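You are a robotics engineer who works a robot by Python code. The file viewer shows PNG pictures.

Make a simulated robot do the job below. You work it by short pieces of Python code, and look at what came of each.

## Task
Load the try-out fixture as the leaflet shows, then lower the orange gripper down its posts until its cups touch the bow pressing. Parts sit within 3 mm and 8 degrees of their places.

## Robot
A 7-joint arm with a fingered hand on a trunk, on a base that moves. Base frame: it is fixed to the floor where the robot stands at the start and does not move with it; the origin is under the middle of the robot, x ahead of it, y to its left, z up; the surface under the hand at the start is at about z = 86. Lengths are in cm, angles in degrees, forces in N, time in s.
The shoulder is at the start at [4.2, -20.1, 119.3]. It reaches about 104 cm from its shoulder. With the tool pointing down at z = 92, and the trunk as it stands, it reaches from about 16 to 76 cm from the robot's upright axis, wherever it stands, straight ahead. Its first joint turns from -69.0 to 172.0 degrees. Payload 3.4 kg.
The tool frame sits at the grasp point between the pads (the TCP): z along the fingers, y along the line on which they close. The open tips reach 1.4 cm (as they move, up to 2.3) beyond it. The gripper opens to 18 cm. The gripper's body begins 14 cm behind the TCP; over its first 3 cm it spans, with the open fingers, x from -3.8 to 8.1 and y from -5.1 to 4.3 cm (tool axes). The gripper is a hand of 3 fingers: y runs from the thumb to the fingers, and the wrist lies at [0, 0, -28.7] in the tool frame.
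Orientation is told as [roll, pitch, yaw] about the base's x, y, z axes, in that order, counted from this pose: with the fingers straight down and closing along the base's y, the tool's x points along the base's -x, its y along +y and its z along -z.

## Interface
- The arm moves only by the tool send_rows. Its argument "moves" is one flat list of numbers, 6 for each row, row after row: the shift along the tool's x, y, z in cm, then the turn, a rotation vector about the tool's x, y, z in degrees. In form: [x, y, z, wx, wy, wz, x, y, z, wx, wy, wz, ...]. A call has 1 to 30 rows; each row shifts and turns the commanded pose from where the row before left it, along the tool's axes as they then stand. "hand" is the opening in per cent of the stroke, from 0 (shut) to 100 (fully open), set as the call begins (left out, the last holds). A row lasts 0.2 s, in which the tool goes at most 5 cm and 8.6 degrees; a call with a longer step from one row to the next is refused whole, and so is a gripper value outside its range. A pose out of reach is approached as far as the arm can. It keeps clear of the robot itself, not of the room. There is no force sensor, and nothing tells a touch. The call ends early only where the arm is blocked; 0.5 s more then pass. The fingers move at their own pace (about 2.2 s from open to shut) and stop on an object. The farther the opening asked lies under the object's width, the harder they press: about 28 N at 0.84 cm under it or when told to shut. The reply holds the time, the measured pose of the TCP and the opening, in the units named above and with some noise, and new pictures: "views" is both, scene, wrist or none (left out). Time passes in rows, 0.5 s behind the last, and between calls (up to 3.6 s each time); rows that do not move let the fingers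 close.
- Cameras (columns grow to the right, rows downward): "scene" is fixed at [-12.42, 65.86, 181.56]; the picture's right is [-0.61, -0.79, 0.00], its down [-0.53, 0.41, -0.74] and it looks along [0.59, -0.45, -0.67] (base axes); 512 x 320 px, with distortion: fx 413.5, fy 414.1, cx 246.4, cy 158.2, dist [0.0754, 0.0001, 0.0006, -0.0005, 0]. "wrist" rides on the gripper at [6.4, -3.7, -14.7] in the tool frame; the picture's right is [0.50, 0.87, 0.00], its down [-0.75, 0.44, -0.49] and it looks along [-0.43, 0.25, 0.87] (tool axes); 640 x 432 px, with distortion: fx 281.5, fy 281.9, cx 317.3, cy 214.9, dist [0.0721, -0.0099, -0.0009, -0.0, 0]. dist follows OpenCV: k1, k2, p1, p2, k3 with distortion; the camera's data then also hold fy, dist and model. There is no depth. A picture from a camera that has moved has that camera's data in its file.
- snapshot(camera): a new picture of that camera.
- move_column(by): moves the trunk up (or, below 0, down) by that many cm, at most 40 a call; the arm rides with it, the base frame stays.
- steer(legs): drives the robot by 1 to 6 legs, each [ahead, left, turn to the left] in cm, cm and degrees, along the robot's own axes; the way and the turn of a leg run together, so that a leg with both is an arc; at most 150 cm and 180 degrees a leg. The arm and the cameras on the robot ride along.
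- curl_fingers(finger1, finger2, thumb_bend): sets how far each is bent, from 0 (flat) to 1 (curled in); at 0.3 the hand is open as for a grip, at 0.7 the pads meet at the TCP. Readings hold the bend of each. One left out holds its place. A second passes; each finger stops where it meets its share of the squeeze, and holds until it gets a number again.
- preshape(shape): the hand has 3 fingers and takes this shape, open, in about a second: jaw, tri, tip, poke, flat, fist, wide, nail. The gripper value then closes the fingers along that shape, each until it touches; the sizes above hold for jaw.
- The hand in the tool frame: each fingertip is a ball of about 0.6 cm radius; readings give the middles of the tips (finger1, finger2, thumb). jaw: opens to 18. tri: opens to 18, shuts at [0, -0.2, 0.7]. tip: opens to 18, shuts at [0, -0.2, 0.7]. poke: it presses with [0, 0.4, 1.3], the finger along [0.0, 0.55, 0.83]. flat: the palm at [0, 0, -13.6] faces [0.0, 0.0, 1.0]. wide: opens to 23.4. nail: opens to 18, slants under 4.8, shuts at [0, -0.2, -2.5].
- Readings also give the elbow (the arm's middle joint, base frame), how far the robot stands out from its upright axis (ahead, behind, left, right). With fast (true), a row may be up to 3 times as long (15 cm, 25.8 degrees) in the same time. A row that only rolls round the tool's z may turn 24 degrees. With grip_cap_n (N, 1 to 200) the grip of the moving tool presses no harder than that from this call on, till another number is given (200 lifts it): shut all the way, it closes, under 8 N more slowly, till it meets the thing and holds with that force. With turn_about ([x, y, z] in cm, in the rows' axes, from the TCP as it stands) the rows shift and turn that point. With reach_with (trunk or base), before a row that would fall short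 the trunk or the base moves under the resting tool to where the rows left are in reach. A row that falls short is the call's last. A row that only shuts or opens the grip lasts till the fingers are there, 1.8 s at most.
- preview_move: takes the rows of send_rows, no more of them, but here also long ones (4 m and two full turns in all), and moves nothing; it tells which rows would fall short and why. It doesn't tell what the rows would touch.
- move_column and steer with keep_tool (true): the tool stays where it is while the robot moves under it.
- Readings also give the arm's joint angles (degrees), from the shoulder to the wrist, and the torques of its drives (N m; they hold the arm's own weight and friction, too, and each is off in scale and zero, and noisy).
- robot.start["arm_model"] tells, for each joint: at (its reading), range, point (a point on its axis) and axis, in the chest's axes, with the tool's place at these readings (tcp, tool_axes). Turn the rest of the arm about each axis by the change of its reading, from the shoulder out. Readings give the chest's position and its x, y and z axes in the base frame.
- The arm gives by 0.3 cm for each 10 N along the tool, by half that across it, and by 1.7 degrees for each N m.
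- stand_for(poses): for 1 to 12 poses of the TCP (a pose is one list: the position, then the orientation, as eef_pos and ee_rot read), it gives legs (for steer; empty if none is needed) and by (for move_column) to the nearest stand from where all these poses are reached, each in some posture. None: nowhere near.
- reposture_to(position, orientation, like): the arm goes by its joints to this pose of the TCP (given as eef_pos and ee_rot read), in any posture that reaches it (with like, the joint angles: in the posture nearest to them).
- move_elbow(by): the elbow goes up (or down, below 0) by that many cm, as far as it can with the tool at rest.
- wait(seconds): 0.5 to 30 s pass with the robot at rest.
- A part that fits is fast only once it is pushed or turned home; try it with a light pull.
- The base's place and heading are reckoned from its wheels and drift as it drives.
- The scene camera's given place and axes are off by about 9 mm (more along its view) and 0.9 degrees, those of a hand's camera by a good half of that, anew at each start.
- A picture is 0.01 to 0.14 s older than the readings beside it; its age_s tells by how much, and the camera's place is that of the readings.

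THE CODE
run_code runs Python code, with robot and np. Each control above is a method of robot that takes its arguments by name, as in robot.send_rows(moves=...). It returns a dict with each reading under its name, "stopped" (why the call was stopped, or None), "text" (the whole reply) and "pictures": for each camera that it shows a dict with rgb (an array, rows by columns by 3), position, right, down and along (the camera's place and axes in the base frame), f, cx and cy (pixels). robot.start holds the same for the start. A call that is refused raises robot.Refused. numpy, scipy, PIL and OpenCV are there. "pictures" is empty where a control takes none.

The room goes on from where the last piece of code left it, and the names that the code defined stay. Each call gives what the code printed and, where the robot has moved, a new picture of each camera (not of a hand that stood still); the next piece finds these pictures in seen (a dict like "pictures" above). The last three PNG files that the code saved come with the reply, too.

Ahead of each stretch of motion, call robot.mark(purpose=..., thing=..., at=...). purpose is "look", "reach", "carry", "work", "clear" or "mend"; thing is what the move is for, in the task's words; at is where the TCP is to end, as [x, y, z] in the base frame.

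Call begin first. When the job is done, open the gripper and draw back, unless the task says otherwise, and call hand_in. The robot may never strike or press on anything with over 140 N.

Request:
begin()

```text
The code runs in /workdir/runs/start0.
time: 0.0
eef_pos: [49.18, -6.2, 126.51]
ee_rot: [0.2, 0.1, 0.1]
width: 18.0
shape: jaw
bend: [0.3, 0.3, 0.3]
fingertips: [[8.29, 4.87, 0.74], [-8.25, 4.79, 0.74], [0.06, -9.61, 0.73]]
joint angles: [126.1, 27.3, -74.1, 95.0, 124.0, -115.1, -10.5]
joint torques: [18.55, -1.25, 8.55, -3.74, -0.81, 0.05, -0.11]
elbow: [33.73, -34.76, 138.74]
trunk travel left (down, up): [-30.0, 24.2]
robot x, y, heading: [0.3, 0.32, -0.0]
stands out: [58.5, 25.6, 23.8, 43.2]
chest position: [2.5, -0.48, 119.44]
chest axes: [[0.9972, 0.0002, -0.0752], [0.0, 1.0, 0.0032], [0.0752, -0.0032, 0.9972]]
at 0 s; pictures: scene, wrist
```

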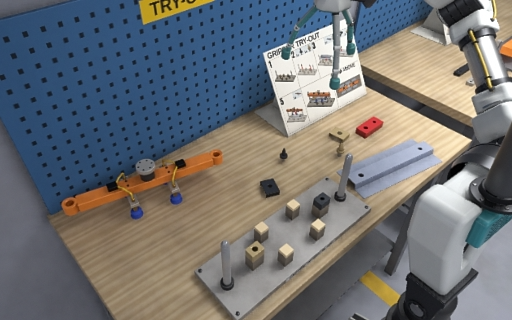

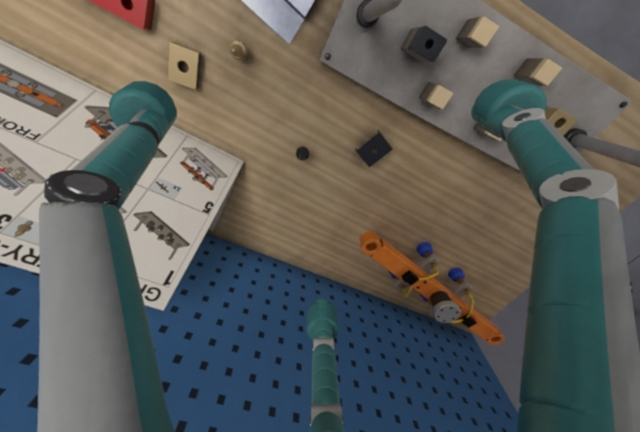

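```python
import cv2, numpy as np, os, json
from PIL import Image
print(os.getcwd())
print(robot.start.keys())
for k,v in robot.start.items():
    if k not in('pictures','text'): print(k,v)
P=robot.start['pictures']
for c,p in P.items():
    print(c,{k:v for k,v in p.items() if k!='rgb'})
def up(img,box,s,name):
    x0,y0,x1,y1=box
    im=cv2.resize(img[y0:y1,x0:x1],None,fx=s,fy=s,interpolation=cv2.INTER_CUBIC)
    Image.fromarray(im).save(name)
up(P['scene']['rgb'],(0,0,512,320),3,'a.png')
up(P['wrist']['rgb'],(0,0,640,432),2.4,'b.png')
up(P['scene']['rgb'],(250,10,380,140),9,'c.png')
```

```text
/workdir/runs/start0
dict_keys(['stopped', 'text', 'time', 'eef_pos', 'ee_rot', 'width', 'shape', 'bend', 'fingertips', 'joint angles', 'joint torques', 'elbow', 'trunk travel left (down, up)', 'robot x, y, heading', 'stands out', 'chest position', 'chest axes', 'pictures', 'arm_model'])
stopped None
time 0.0
eef_pos [49.18, -6.2, 126.51]
ee_rot [0.2, 0.1, 0.1]
width 18.0
shape jaw
bend [0.3, 0.3, 0.3]
fingertips [[8.29, 4.87, 0.74], [-8.25, 4.79, 0.74], [0.06, -9.61, 0.73]]
joint angles [126.1, 27.3, -74.1, 95.0, 124.0, -115.1, -10.5]
joint torques [18.55, -1.25, 8.55, -3.74, -0.81, 0.05, -0.11]
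elbow [33.73, -34.76, 138.74]
trunk travel left (down, up) [-30.0, 24.2]
robot x, y, heading [0.3, 0.32, -0.0]
stands out [58.5, 25.6, 23.8, 43.2]
chest position [2.5, -0.48, 119.44]
chest axes [[0.9972, 0.0002, -0.0752], [0.0, 1.0, 0.0032], [0.0752, -0.0032, 0.9972]]
arm_model {'at': [126.05, 27.32, -74.13, 94.98, 123.97, -115.12, -10.45], 'range': [[-66.0, 170.0], [-23.0, 147.0], [-147.0, 147.0], [2.0, 144.0], [-164.0, 164.0], [-115.0, 115.0], [-172.0, 172.0]], 'point': [[1.61, -12.23, 0.08], [1.6, -19.72, 0.1], [9.87, -25.0, 6.18], [29.8, -34.57, 21.9], [33.64, -25.65, 28.62], [43.33, -5.3, 39.55], [43.75, -5.33, 34.07]], 'axis': [[-0.0002, -1.0, 0.0032], [0.5911, -0.0027, -0.8066], [0.7165, -0.4574, 0.5266], [-0.6699, -0.2406, 0.7024], [0.1316, 0.8926, 0.4312], [0.9803, -0.1819, 0.0772], [0.0775, -0.0053, -0.997]], 'slides': [False, False, False, False, False, False, False], 'tcp': [45.55, -5.45, 10.92], 'tool_axes': [[-0.997, 0.0005, -0.0775], [0.0009, 1.0, -0.0052], [0.0775, -0.0053, -0.997]]}
scene {'position': array([-12.42,  65.86, 181.56]), 'right': array([-0.6072, -0.7946,  0.    ]), 'down': array([-0.5321,  0.4066, -0.7427]), 'along': array([ 0.5901, -0.4509, -0.6697]), 'f': 413.5, 'cx': 246.4, 'cy': 158.2, 'fy': 414.1, 'dist': array([ 0.0754,  0.0001,  0.0006, -0.0005,  0.    ]), 'model': 'radial', 'age_s': 0.032}
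wrist {'position': array([ 42.88,  -9.88, 141.32]), 'right': array([-4.993e-01,  8.665e-01,  3.000e-04]), 'down': array([0.7542, 0.4345, 0.4923]), 'along': array([ 0.4264,  0.246 , -0.8704]), 'f': 281.5, 'cx': 317.3, 'cy': 214.9, 'fy': 281.9, 'dist': array([ 0.0721, -0.0099, -0.0009, -0.    ,  0.    ]), 'model': 'radial', 'age_s': 0.041}
at 0 s; pictures: a.png, b.png, c.png
```

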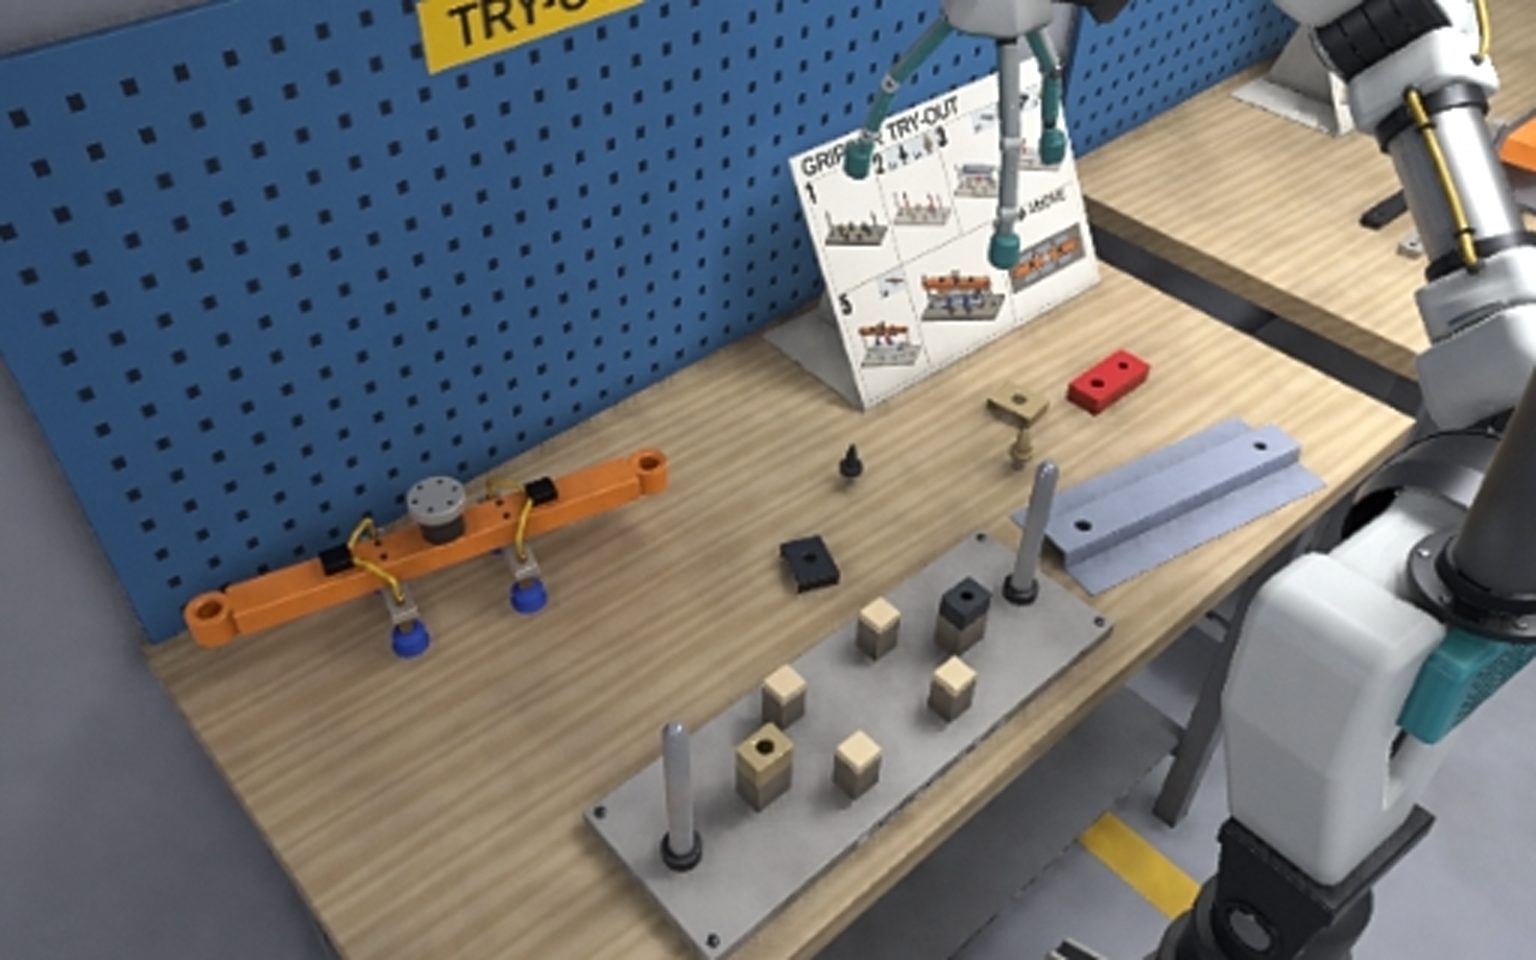

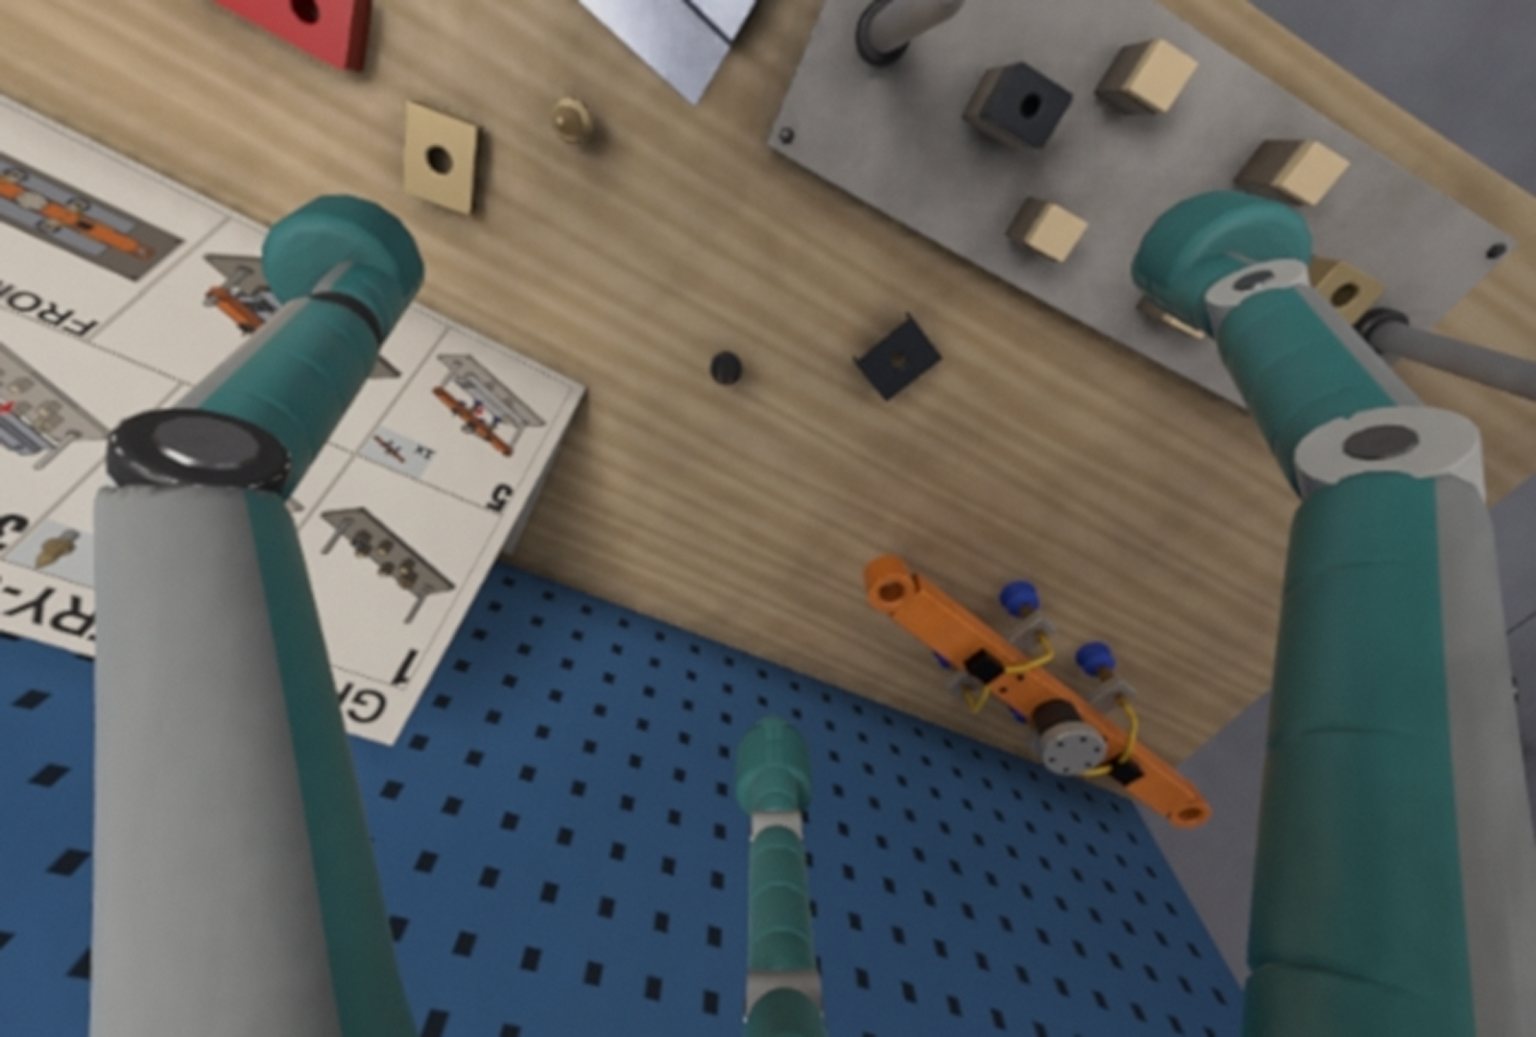

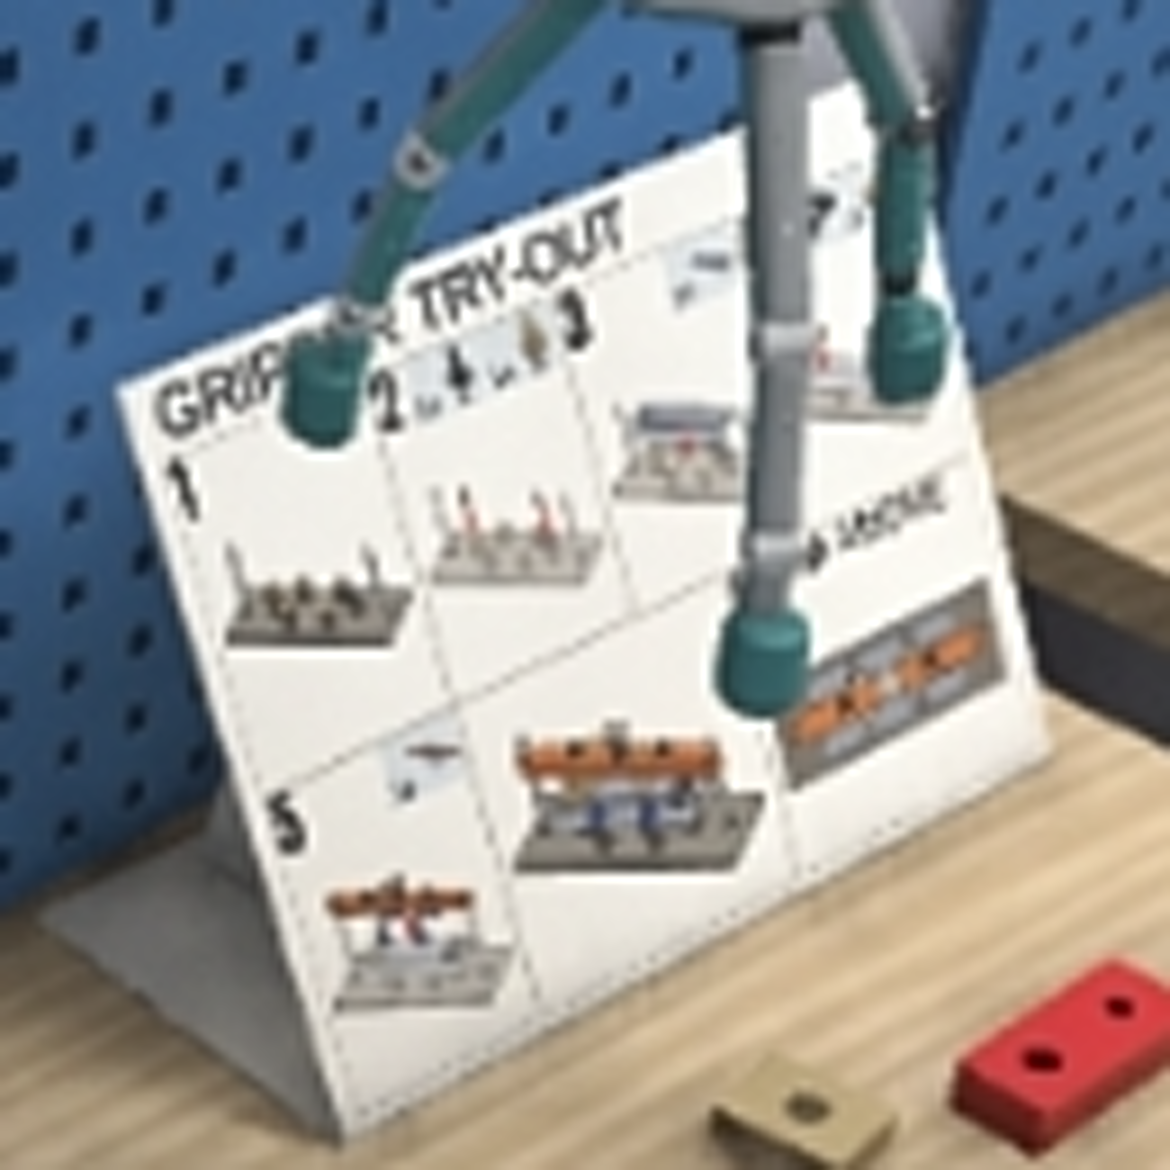

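```python
from scipy.spatial.transform import Rotation as Rot
from scipy.optimize import least_squares
np.set_printoptions(precision=2,suppress=True,linewidth=150)
def Kd(p): return np.array([[p['f'],0,p['cx']],[0,p['fy'],p['cy']],[0,0,1.]]),np.array(p['dist'],float)
def Rc(p):
    M=np.array([p['right'],p['down'],p['along']],float).T
    U,S,V=np.linalg.svd(M); return U@V
def ray(p,uv):
    K,d=Kd(p)
    n=cv2.undistortPoints(np.array(uv,float).reshape(-1,1,2),K,d).reshape(-1,2)
    v=np.c_[n,np.ones(len(n))]@Rc(p).T
    v/=np.linalg.norm(v,axis=1)[:,None]
    return v[0] if np.ndim(uv)==1 else v
def onz(p,uv,z):
    v=ray(p,uv); o=np.array(p['position'])
    t=(z-o[2])/v[...,2]
    return o+v*np.asarray(t)[...,None]
def proj(p,X):
    K,d=Kd(p)
    X=np.array(X,float); Y=(X.reshape(-1,3)-p['position'])@Rc(p)
    uv=cv2.projectPoints(Y,np.zeros(3),np.zeros(3),K,d)[0].reshape(-1,2)
    return uv[0] if X.ndim==1 else uv
def tri(*obs):
    A=np.zeros((3,3));b=np.zeros(3)
    for p,uv in obs:
        v=ray(p,uv);M=np.eye(3)-np.outer(v,v);A+=M;b+=M@p['position']
    X=np.linalg.solve(A,b)
    return X,[np.round(proj(p,X)-uv,1) for p,uv in obs]
def avg(cam,n=8):
    ps=[]
    for i in range(n):
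        r=robot.snapshot(camera=cam); ps.append(r['pictures'][cam])
    p=dict(ps[-1]); p['rgb']=np.clip(np.mean([q['rgb'].astype(float) for q in ps],0)+.5,0,255).astype(np.uint8)
    for k in('position','right','down','along'): p[k]=np.mean([q[k] for q in ps],0)
    p['r']={k:v for k,v in r.items() if k!='pictures'}
    return p
S0=avg('scene');W0=avg('wrist')
print(S0['r'])
def crop(p,box,s,name,grid=10,marks=None,gain=1.0):
    img=p['rgb'] if isinstance(p,dict) else p
    x0,y0,x1,y1=[int(b) for b in box]
    x0=max(0,x0);y0=max(0,y0);x1=min(x1,img.shape[1]);y1=min(y1,img.shape[0])
    im=cv2.resize(img[y0:y1,x0:x1],None,fx=s,fy=s,interpolation=cv2.INTER_CUBIC)
    if gain!=1: im=np.clip(255*(im/255.)**(1/gain),0,255).astype(np.uint8)
    im=np.ascontiguousarray(im)
    if grid:
        for x in range((x0//grid+1)*grid,x1,grid):
            X=int((x-x0+.5)*s); cv2.line(im,(X,0),(X,8),(255,255,0),1); cv2.putText(im,str(x),(X-12,20),0,.4,(255,255,0),1)
        for y in range((y0//grid+1)*grid,y1,grid):
            Y=int((y-y0+.5)*s); cv2.line(im,(0,Y),(8,Y),(255,255,0),1); cv2.putText(im,str(y),(10,Y+4),0,.4,(255,255,0),1)
    if marks is not None:
        for u,v in np.array(marks).reshape(-1,2):
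            cv2.circle(im,(int((u-x0+.5)*s),int((v-y0+.5)*s)),2,(0,255,0),-1)
    if name: Image.fromarray(im).save(name)
    return im
crop(S0,(250,100,400,220),9,'a.png')
crop(W0,(150,0,420,190),5,'b.png',grid=20)
crop(S0,(50,140,240,230),8,'c.png')
```

```text
{'stopped': None, 'text': 'taken', 'taken': ''}
at 0 s; pictures: a.png, b.png, c.png
```

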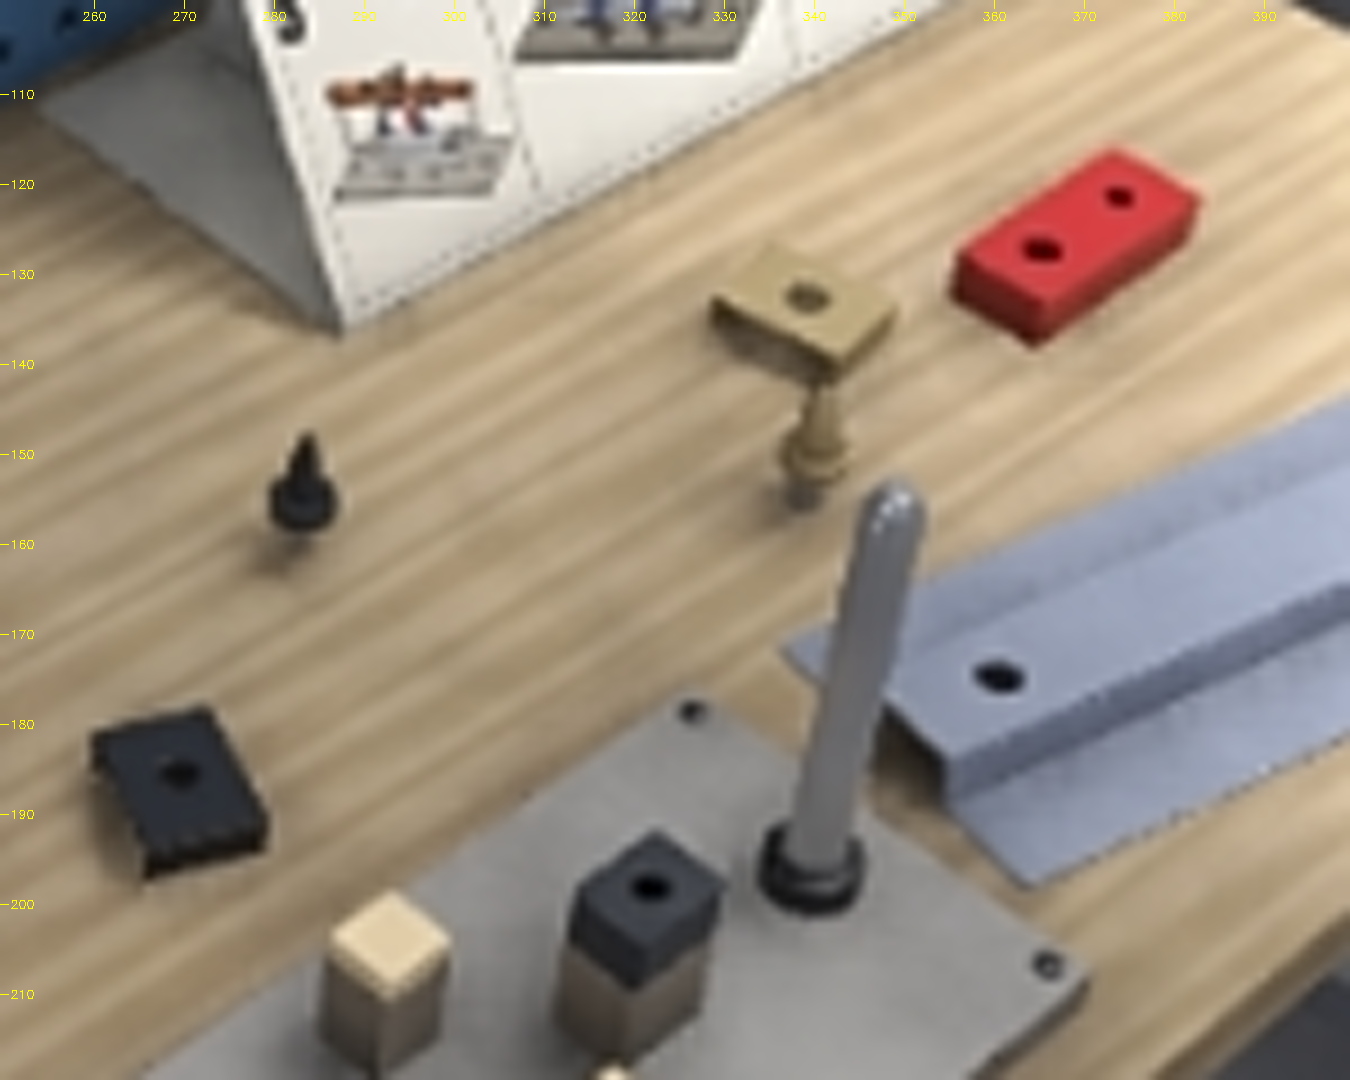

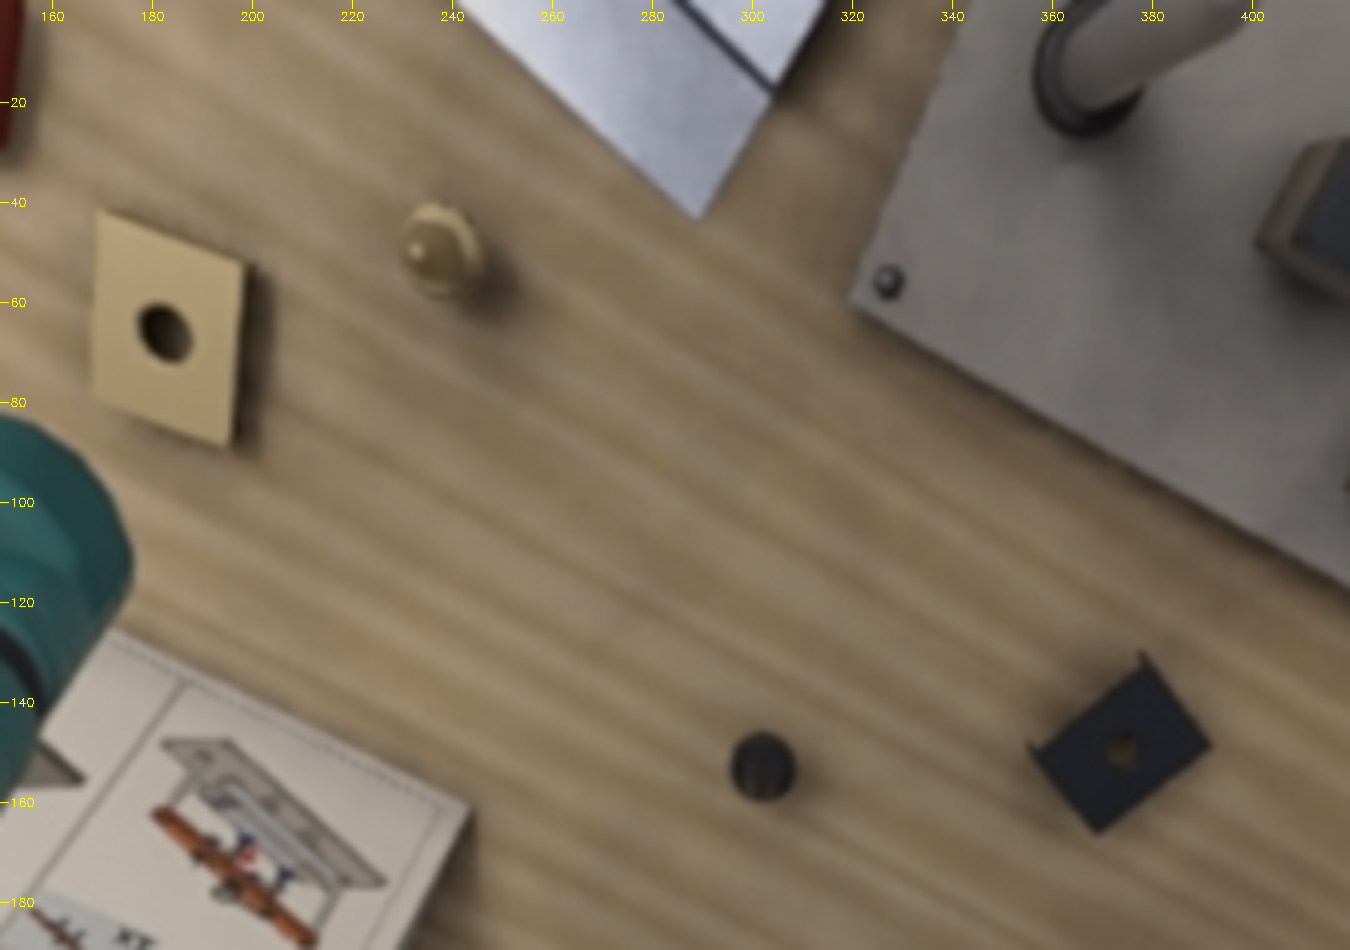

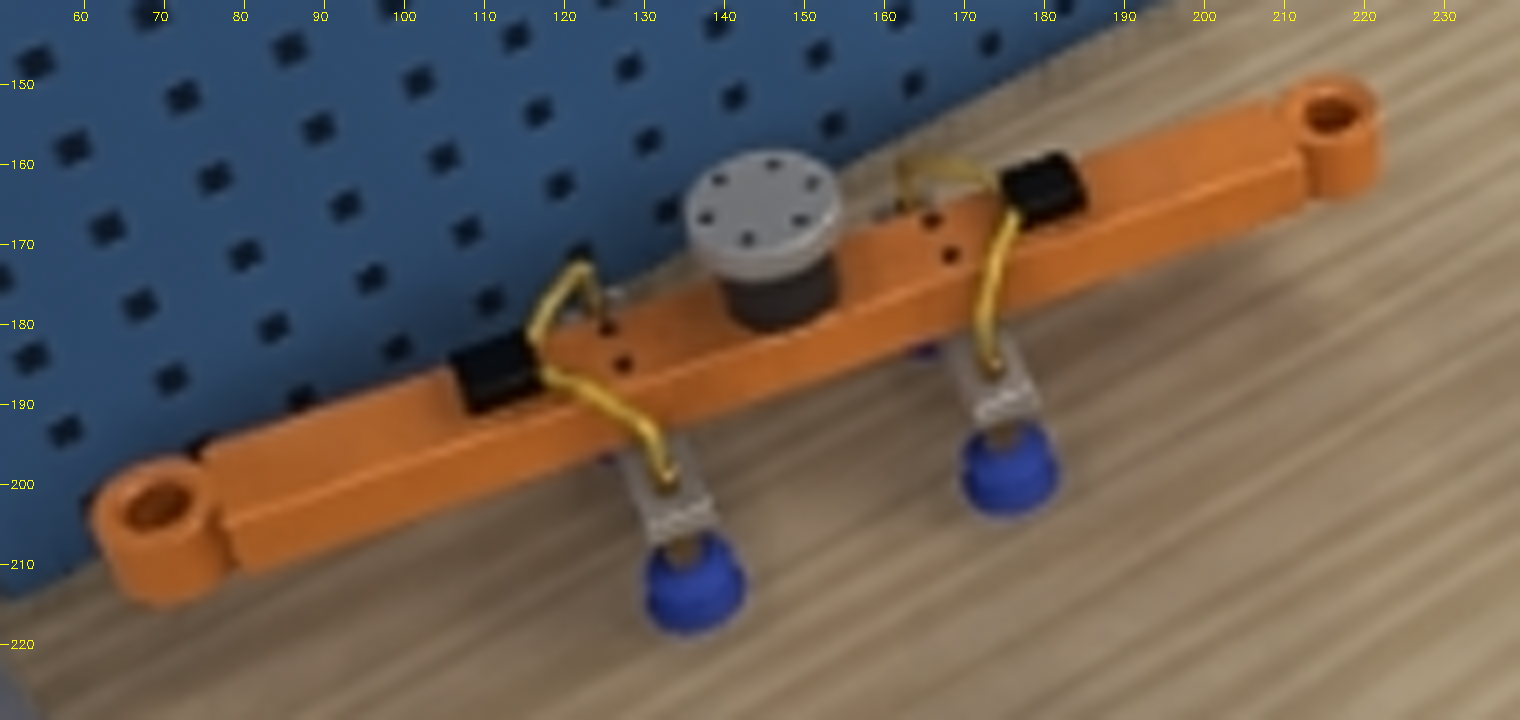

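```python
crop(S0,(185,170,380,320),7,'a.png')
crop(W0,(310,0,640,200),4.5,'b.png',grid=20,gain=1.3)
crop(W0,(340,210,520,360),7,'c.png',gain=1.3)
pairs={'brass cap hole':((339,132.5),(182.5,66)),'black cap hole':((269.5,185.5),(374,149.5)),'plate screw':((326.3,178.5),(327.3,56)),
'black pin tip':((283.7,147.5),(301,156)),'brass tip':((341.5,141.5),(232.5,49.5)),'leaf BL':((287.3,136.3),(243.5,161)),'leaf TL':((263,52.5),(164,309.5)),
'bow corner':((336.3,171.7),(289,43.5)),'black sock':((321.8,198),(429,43.3)),'brass sock':((255,248.7),(560,122)),'gr R':((215.7,153.5),(371,246)),'gr L':((69,202.7),(495.5,338.5)),'flange':((145,164.7),(446,312.5)),'screw L near':((237.3,313.3),(623,104)),'red hole':((365.3,127.2),(126.5,3))}
for k,(a,b) in pairs.items(): print(k,*tri((S0,a),(W0,b)))
print(onz(S0,(366.3,93.5),86))
```

```text
brass cap hole [ 54.6  -25.02  95.18] [array([2. , 0.3]), array([1.8, 5.2])]
black cap hole [51.6   6.9  91.65] [array([3.4, 1.8]), array([-0.3,  6.6])]
plate screw [43.16 -7.91 92.91] [array([2.3, 0.5]), array([0.5, 5.6])]
black pin tip [57.96 -4.28 96.37] [array([4. , 2.1]), array([0.1, 8.8])]
brass tip [ 48.67 -19.08  98.23] [array([1.9, 0.2]), array([1.4, 5.2])]
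leaf BL [ 65.2  -12.44  92.24] [array([3.4, 1.9]), array([0.3, 7.5])]
leaf TL [ 79.91 -12.47 115.82] [array([2.6, 5.8]), array([-7.7, 16. ])]
bow corner [ 44.51 -13.7   91.43] [array([1.7, 0.3]), array([0.7, 4.1])]
black sock [35.54  2.6  97.81] [array([2.3, 0.5]), array([-0.5,  5.7])]
brass sock [33.97 26.71 96.46] [array([3.4, 1.6]), array([-1.5,  6.5])]
gr R [66.74 15.63 97.72] [array([3.8, 3.8]), array([-0.8,  8.5])]
gr L [74.93 57.46 96.39] [array([4.3, 5.5]), array([0.1, 8.3])]
flange [ 71.1   36.39 101.22] [array([4. , 5.1]), array([-0.5,  9.3])]
screw L near [26.15 37.99 89.93] [array([3.6, 1.7]), array([-1.9,  6. ])]
red hole [ 50.77 -32.51  96.34] [array([ 0.5, -0. ]), array([0.8, 1.5])]
[ 73.39 -62.14  86.  ]
at 0 s; pictures: a.png, b.png, c.png
```

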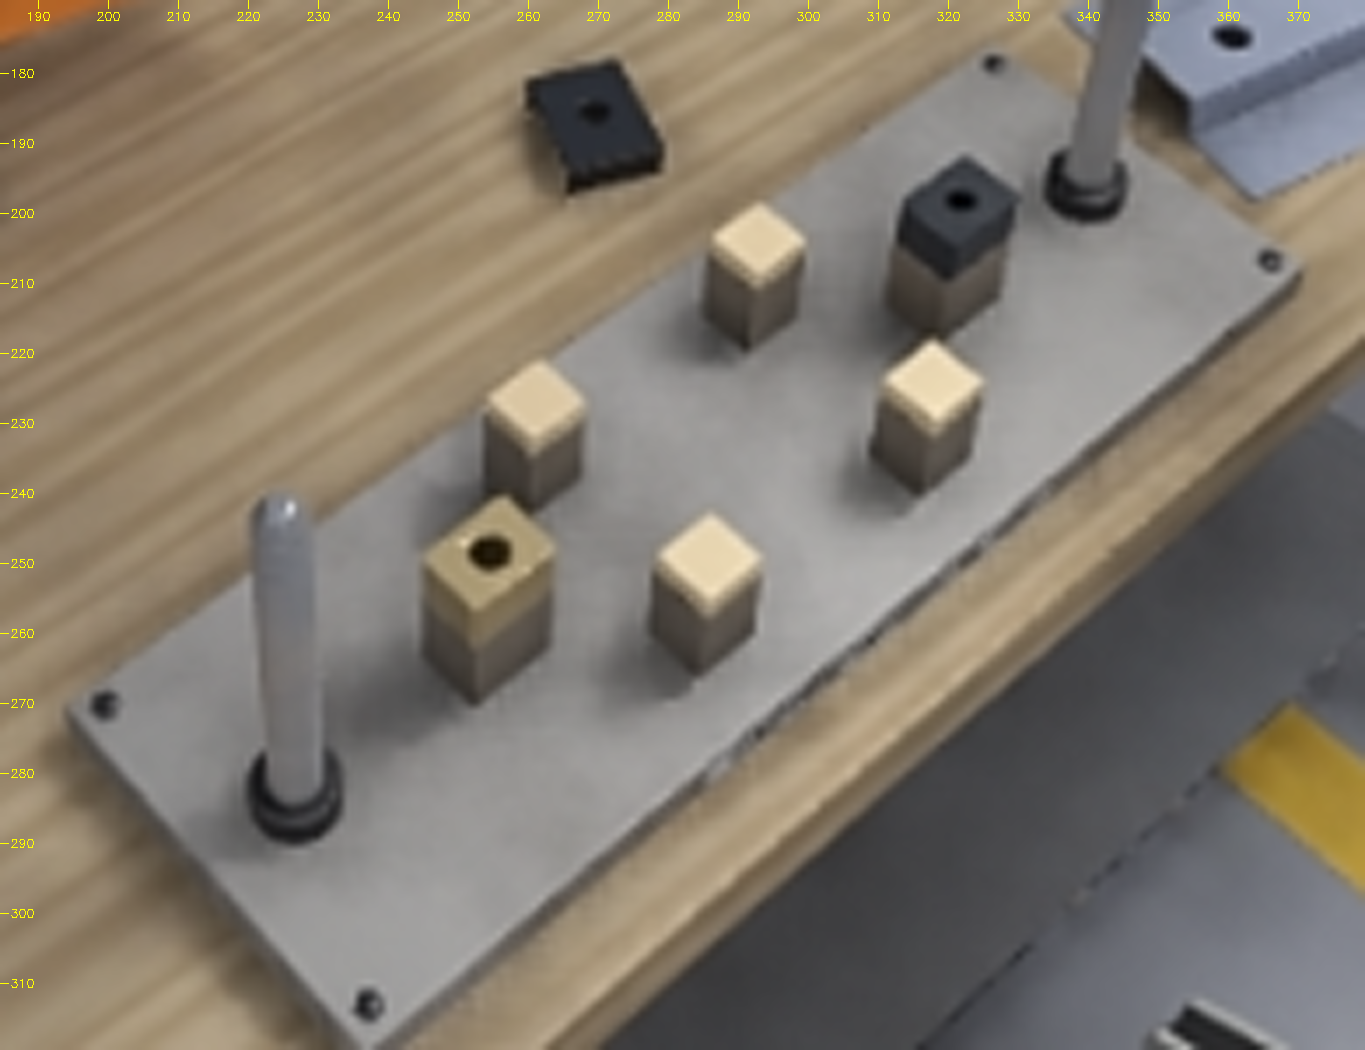

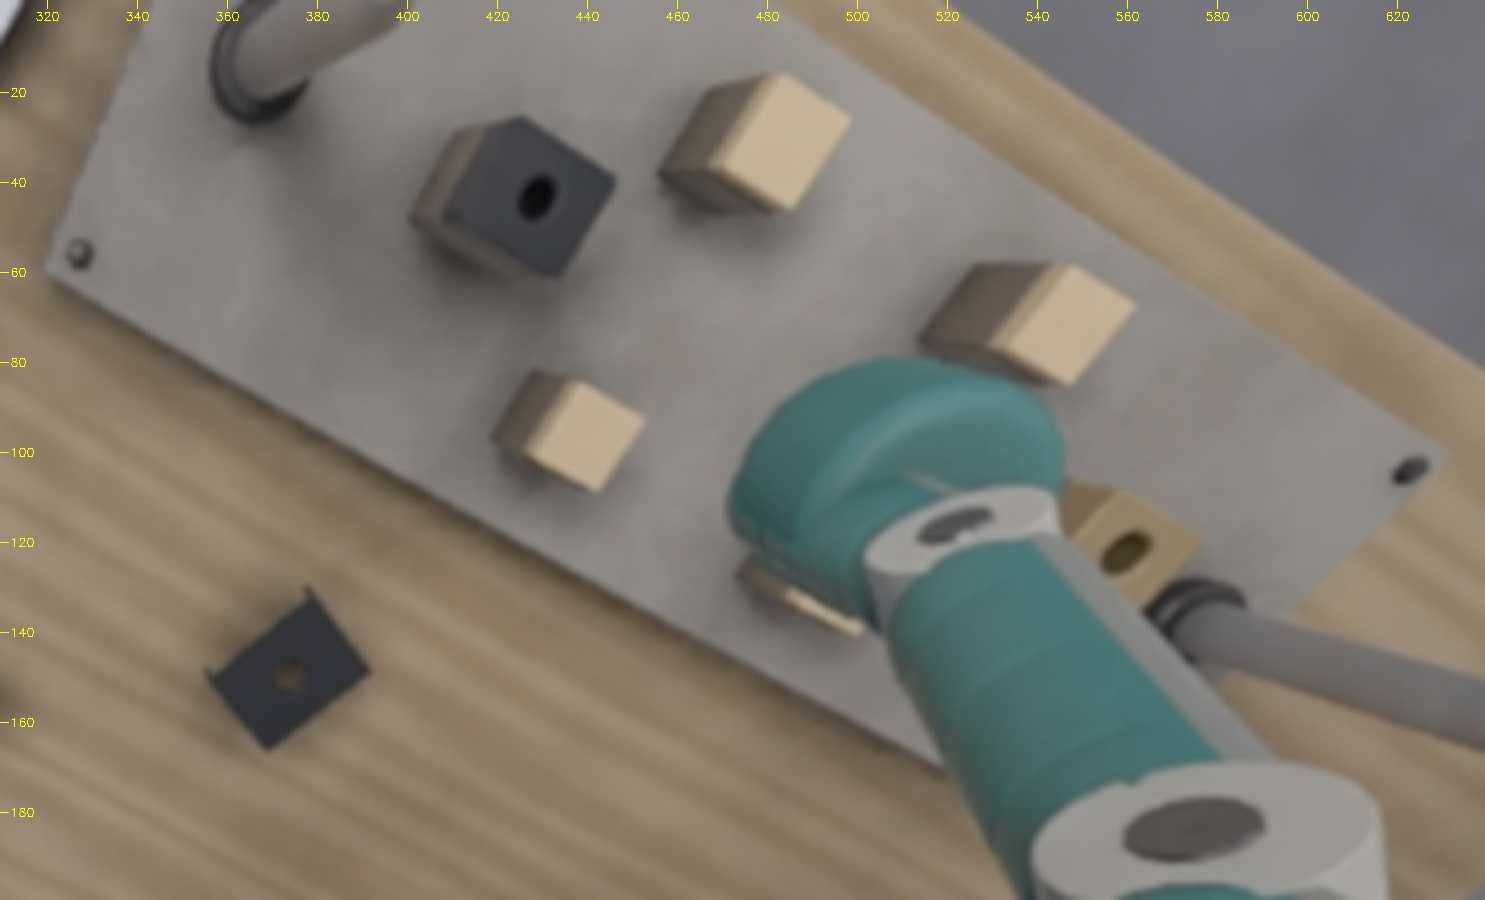

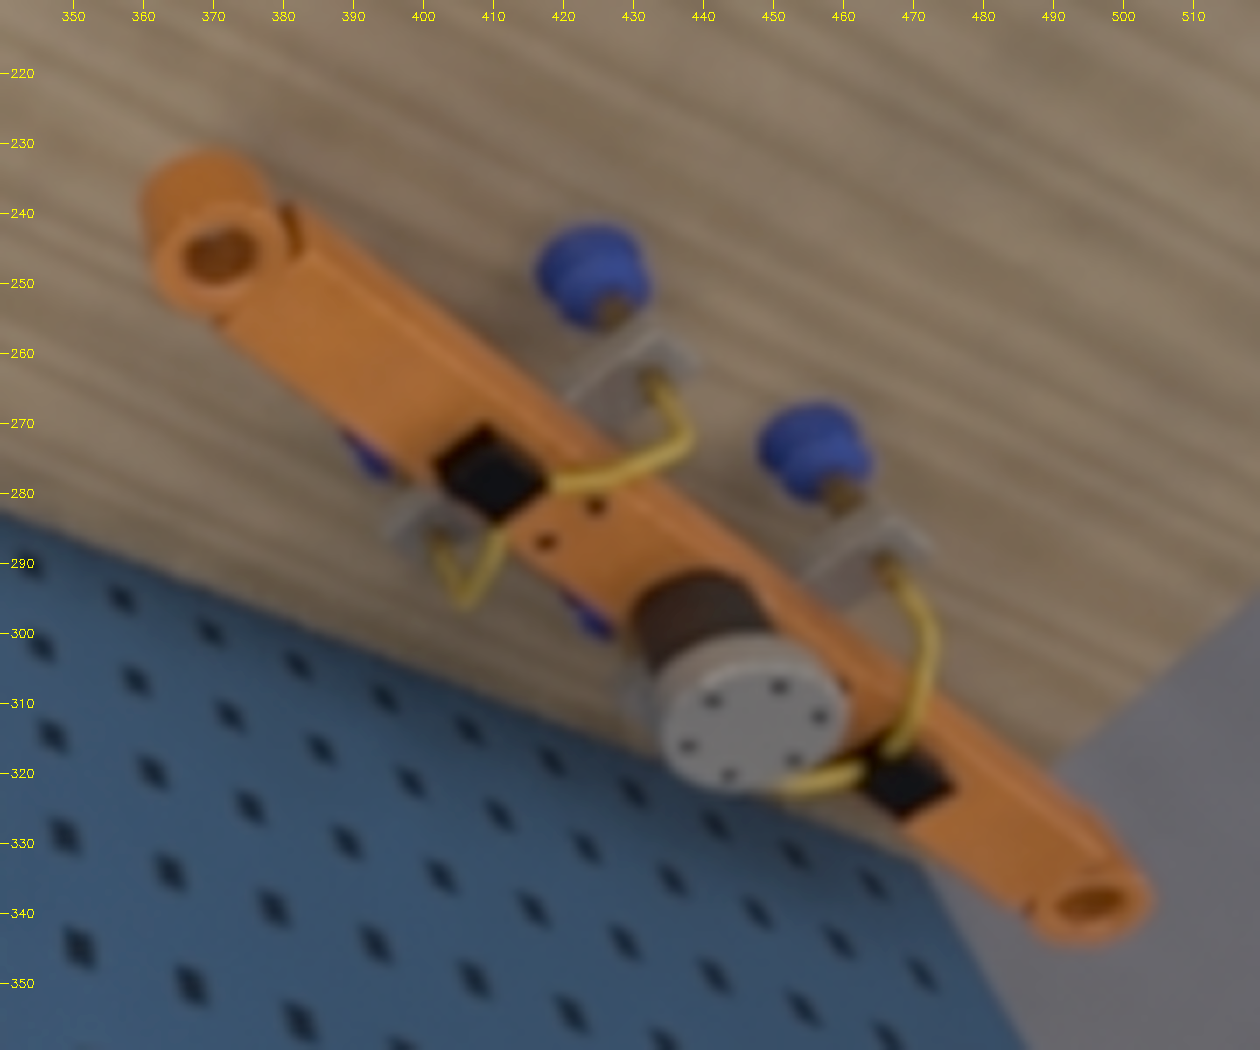

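```python
for k,z in [('leaf BL',86),('bow corner',86.2),('plate screw',87.5),('screw L near',87.5),('black cap hole',87),('brass cap hole',87),('black pin tip',91),('brass tip',91),('black sock',93),('brass sock',93),('gr R',95),('gr L',95),('flange',99),('leaf TL',112)]:
    a,b=pairs[k]; print(k,onz(S0,a,z),onz(W0,b,z))
R0=np.diag([-1.,1,-1])
def rpy2R(r): return Rot.from_euler('xyz',r,degrees=True).as_matrix()@R0
def R2rpy(R): return Rot.from_matrix(R@R0.T).as_euler('xyz',degrees=True)
cmd={'p':np.array(robot.start['eef_pos'],float),'R':rpy2R(robot.start['ee_rot'])}
def rows_from(poses,p=None,R=None):
    p=cmd['p'] if p is None else p; R=cmd['R'] if R is None else R
    out=[]
    for q,Q in poses:
        out+=list(R.T@(q-p))+list(Rot.from_matrix(R.T@Q).as_rotvec(degrees=True)); p,R=q,Q
    return [float(round(x,4)) for x in out]
def seg(p,R,q,Q,v=3.5,w=7.0,ease=True,n=None):
    q=np.array(q,float); rv=Rot.from_matrix(R.T@Q).as_rotvec()
    k=1.3 if ease else 1
    if n is None: n=max(1,int(np.ceil(max(np.linalg.norm(q-p)/v,np.degrees(np.linalg.norm(rv))/w)*k)))
    t=np.arange(1,n+1)/n
    if ease: t=t-0.3*np.sin(2*np.pi*t)/(2*np.pi)
    return [(p+(q-p)*s,R@Rot.from_rotvec(rv*s).as_matrix()) for s in t]
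def path(*wps):
    p,R=cmd['p'],cmd['R'];out=[]
    for wp in wps:
        q,Q=wp[0],wp[1]; kw=wp[2] if len(wp)>2 else {}
        Q=R if Q is None else (rpy2R(Q) if np.ndim(Q)==1 else Q)
        out+=seg(p,R,q,Q,**kw); p,R=out[-1]
    return out
def prev(poses):
    if len(poses)>30: poses=poses[len(poses)%2==0::2]
    r=robot.preview_move(moves=rows_from(poses)); print(r['text']); return r
last=dict(robot.start)
def show(r):
    print({k:r.get(k) for k in('stopped','time','eef_pos','ee_rot','width','bend','fingertips','joint angles','joint torques','elbow')})
    print('cmd',cmd['p'],R2rpy(cmd['R']))
def run(poses,quiet=False,**kw):
    global last
    for i in range(0,len(poses),30):
        ch=poses[i:i+30]
        r=robot.send_rows(moves=rows_from(ch),**kw); last=r
        cmd['p'],cmd['R']=ch[-1][0].copy(),ch[-1][1].copy()
        if r['stopped']: print('STOPPED',r['text']); break
    if not quiet: show(r)
    return r
CAMP=np.array([6.4,-3.7,-14.7])
Rs=rpy2R(robot.start['ee_rot'])
CAMR=Rs.T@Rc(W0); print(CAMR, Rs.T@(W0['position']-robot.start['eef_pos']))
def vcam(p,R):
    q=dict(W0); M=R@CAMR; q['position']=p+R@CAMP; q['right'],q['down'],q['along']=M.T; return q
leaf=np.array([[68.5,-12,86],[71,-55,86],[83,-55,112],[81,-12,112]])
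for p,tilt,yaw in [([57,-30,113],30,-35),([55,-30,115],30,-35),([56,-32,112],35,-32)]:
    R=Rot.from_euler('z',yaw+30,degrees=True).as_matrix()@Rot.from_euler('y',-tilt,degrees=True).as_matrix()@rpy2R([0,0,-30])
    c=vcam(np.array(p),R); print(R2rpy(R),c['position'],proj(c,leaf).round().tolist())
    prev(path((p,R)))
```

```text
leaf BL [ 72.19 -17.65  86.  ] [ 66.6  -13.43  86.  ]
bow corner [ 48.23 -17.97  86.2 ] [ 44.23 -14.45  86.2 ]
plate screw [ 47.15 -11.97  87.5 ] [42.56 -8.15 87.5 ]
screw L near [28.02 37.68 87.5 ] [24.64 39.58 87.5 ]
black cap hole [56.16  4.21 87.  ] [51.32  7.75 87.  ]
brass cap hole [ 61.49 -33.19  87.  ] [ 56.07 -28.16  87.  ]
black pin tip [64.03 -8.35 91.  ] [58.31 -4.42 91.  ]
brass tip [ 54.44 -26.05  91.  ] [ 49.12 -21.04  91.  ]
black sock [38.83 -0.66 93.  ] [34.18  3.57 93.  ]
brass sock [36.76 25.5  93.  ] [32.52 28.86 93.  ]
gr R [71.52 13.95 95.  ] [66.4  16.14 95.  ]
gr L [79.02 57.52 95.  ] [73.74 57.29 95.  ]
flange [76.05 35.48 99.  ] [70.49 37.14 99.  ]
leaf TL [ 88.97 -18.9  112.  ] [ 81.67 -12.84 112.  ]
[[ 0.5  -0.75 -0.43]
 [ 0.87  0.43  0.24]
 [ 0.   -0.49  0.87]] [  6.33  -3.62 -14.81]
[ 16.1  -25.66 -38.69] [ 43.3  -28.81 122.03] [[461.0, 71.0], [163.0, 111.0], [160.0, 303.0], [479.0, 292.0]]
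every row is in reach
fingertips at the last pose, as now bent (base frame): [[53.8, -21.4, 110.2], [65.5, -30.7, 117.5], [52.3, -37.9, 110.3]]
[ 16.1  -25.66 -38.69] [ 41.3  -28.81 124.03] [[453.0, 76.0], [174.0, 113.0], [172.0, 293.0], [468.0, 281.0]]
every row is in reach
fingertips at the last pose, as now bent (base frame): [[51.8, -21.4, 112.2], [63.5, -30.7, 119.4], [50.3, -37.9, 112.2]]
[ 19.3  -29.78 -37.18] [ 41.52 -31.5  119.8 ] [[475.0, 68.0], [163.0, 94.0], [166.0, 292.0], [476.0, 288.0]]
every row is in reach
fingertips at the last pose, as now bent (base frame): [[52.7, -23.6, 108.9], [64.1, -32.3, 117.2], [52.0, -40.2, 108.9]]
at 0 s; pictures: scene, wrist
```

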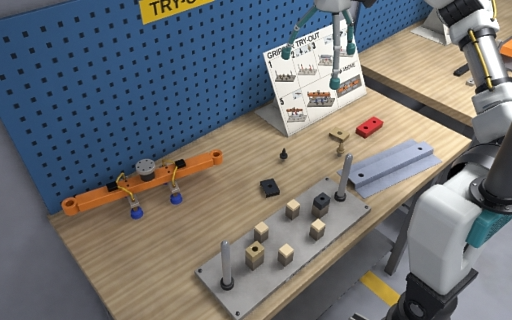

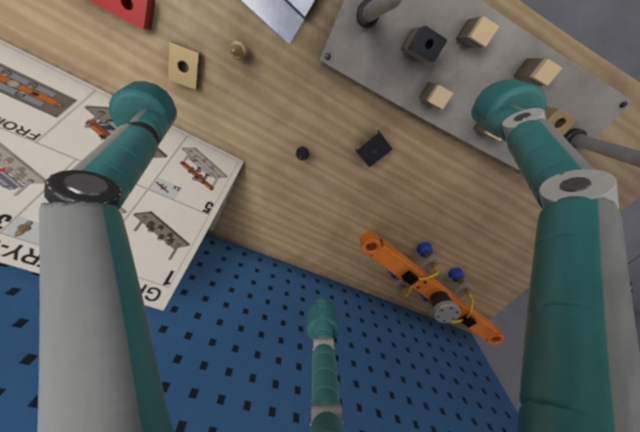

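```python
p,tilt,yaw=[55,-31,112],32,-32
R=Rot.from_euler('z',yaw+30,degrees=True).as_matrix()@Rot.from_euler('y',-tilt,degrees=True).as_matrix()@rpy2R([0,0,-30])
robot.mark(purpose='look',thing='leaflet',at=p)
r=run(path((p,R)))
W1=avg('wrist');S1=avg('scene')
W1['tcp']=(np.array(r['eef_pos']),rpy2R(r['ee_rot']))
W0['tcp']=(np.array(robot.start['eef_pos']),rpy2R(robot.start['ee_rot']))
im=cv2.resize(W1['rgb'][::-1,::-1][90:400,130:510],None,fx=4,fy=4,interpolation=cv2.INTER_LANCZOS4);Image.fromarray(im).save('a.png')
```

```text
{'stopped': None, 'time': 3.5, 'eef_pos': [54.89, -31.21, 112.14], 'ee_rot': [17.4, -27.5, -36.3], 'width': 18.0, 'bend': [0.3, 0.3, 0.3], 'fingertips': [[8.29, 4.87, 0.74], [-8.25, 4.79, 0.74], [0.06, -9.61, 0.73]], 'joint angles': [123.2, 74.2, -94.2, 135.5, 83.5, -86.8, 3.1], 'joint torques': [11.59, -7.65, 9.52, -2.4, -1.05, 0.07, -0.1], 'elbow': [16.59, -56.17, 125.84]}
cmd [ 55. -31. 112.] [ 17.35 -27.32 -36.25]
at 4 s; pictures: scene, wrist, a.png
```

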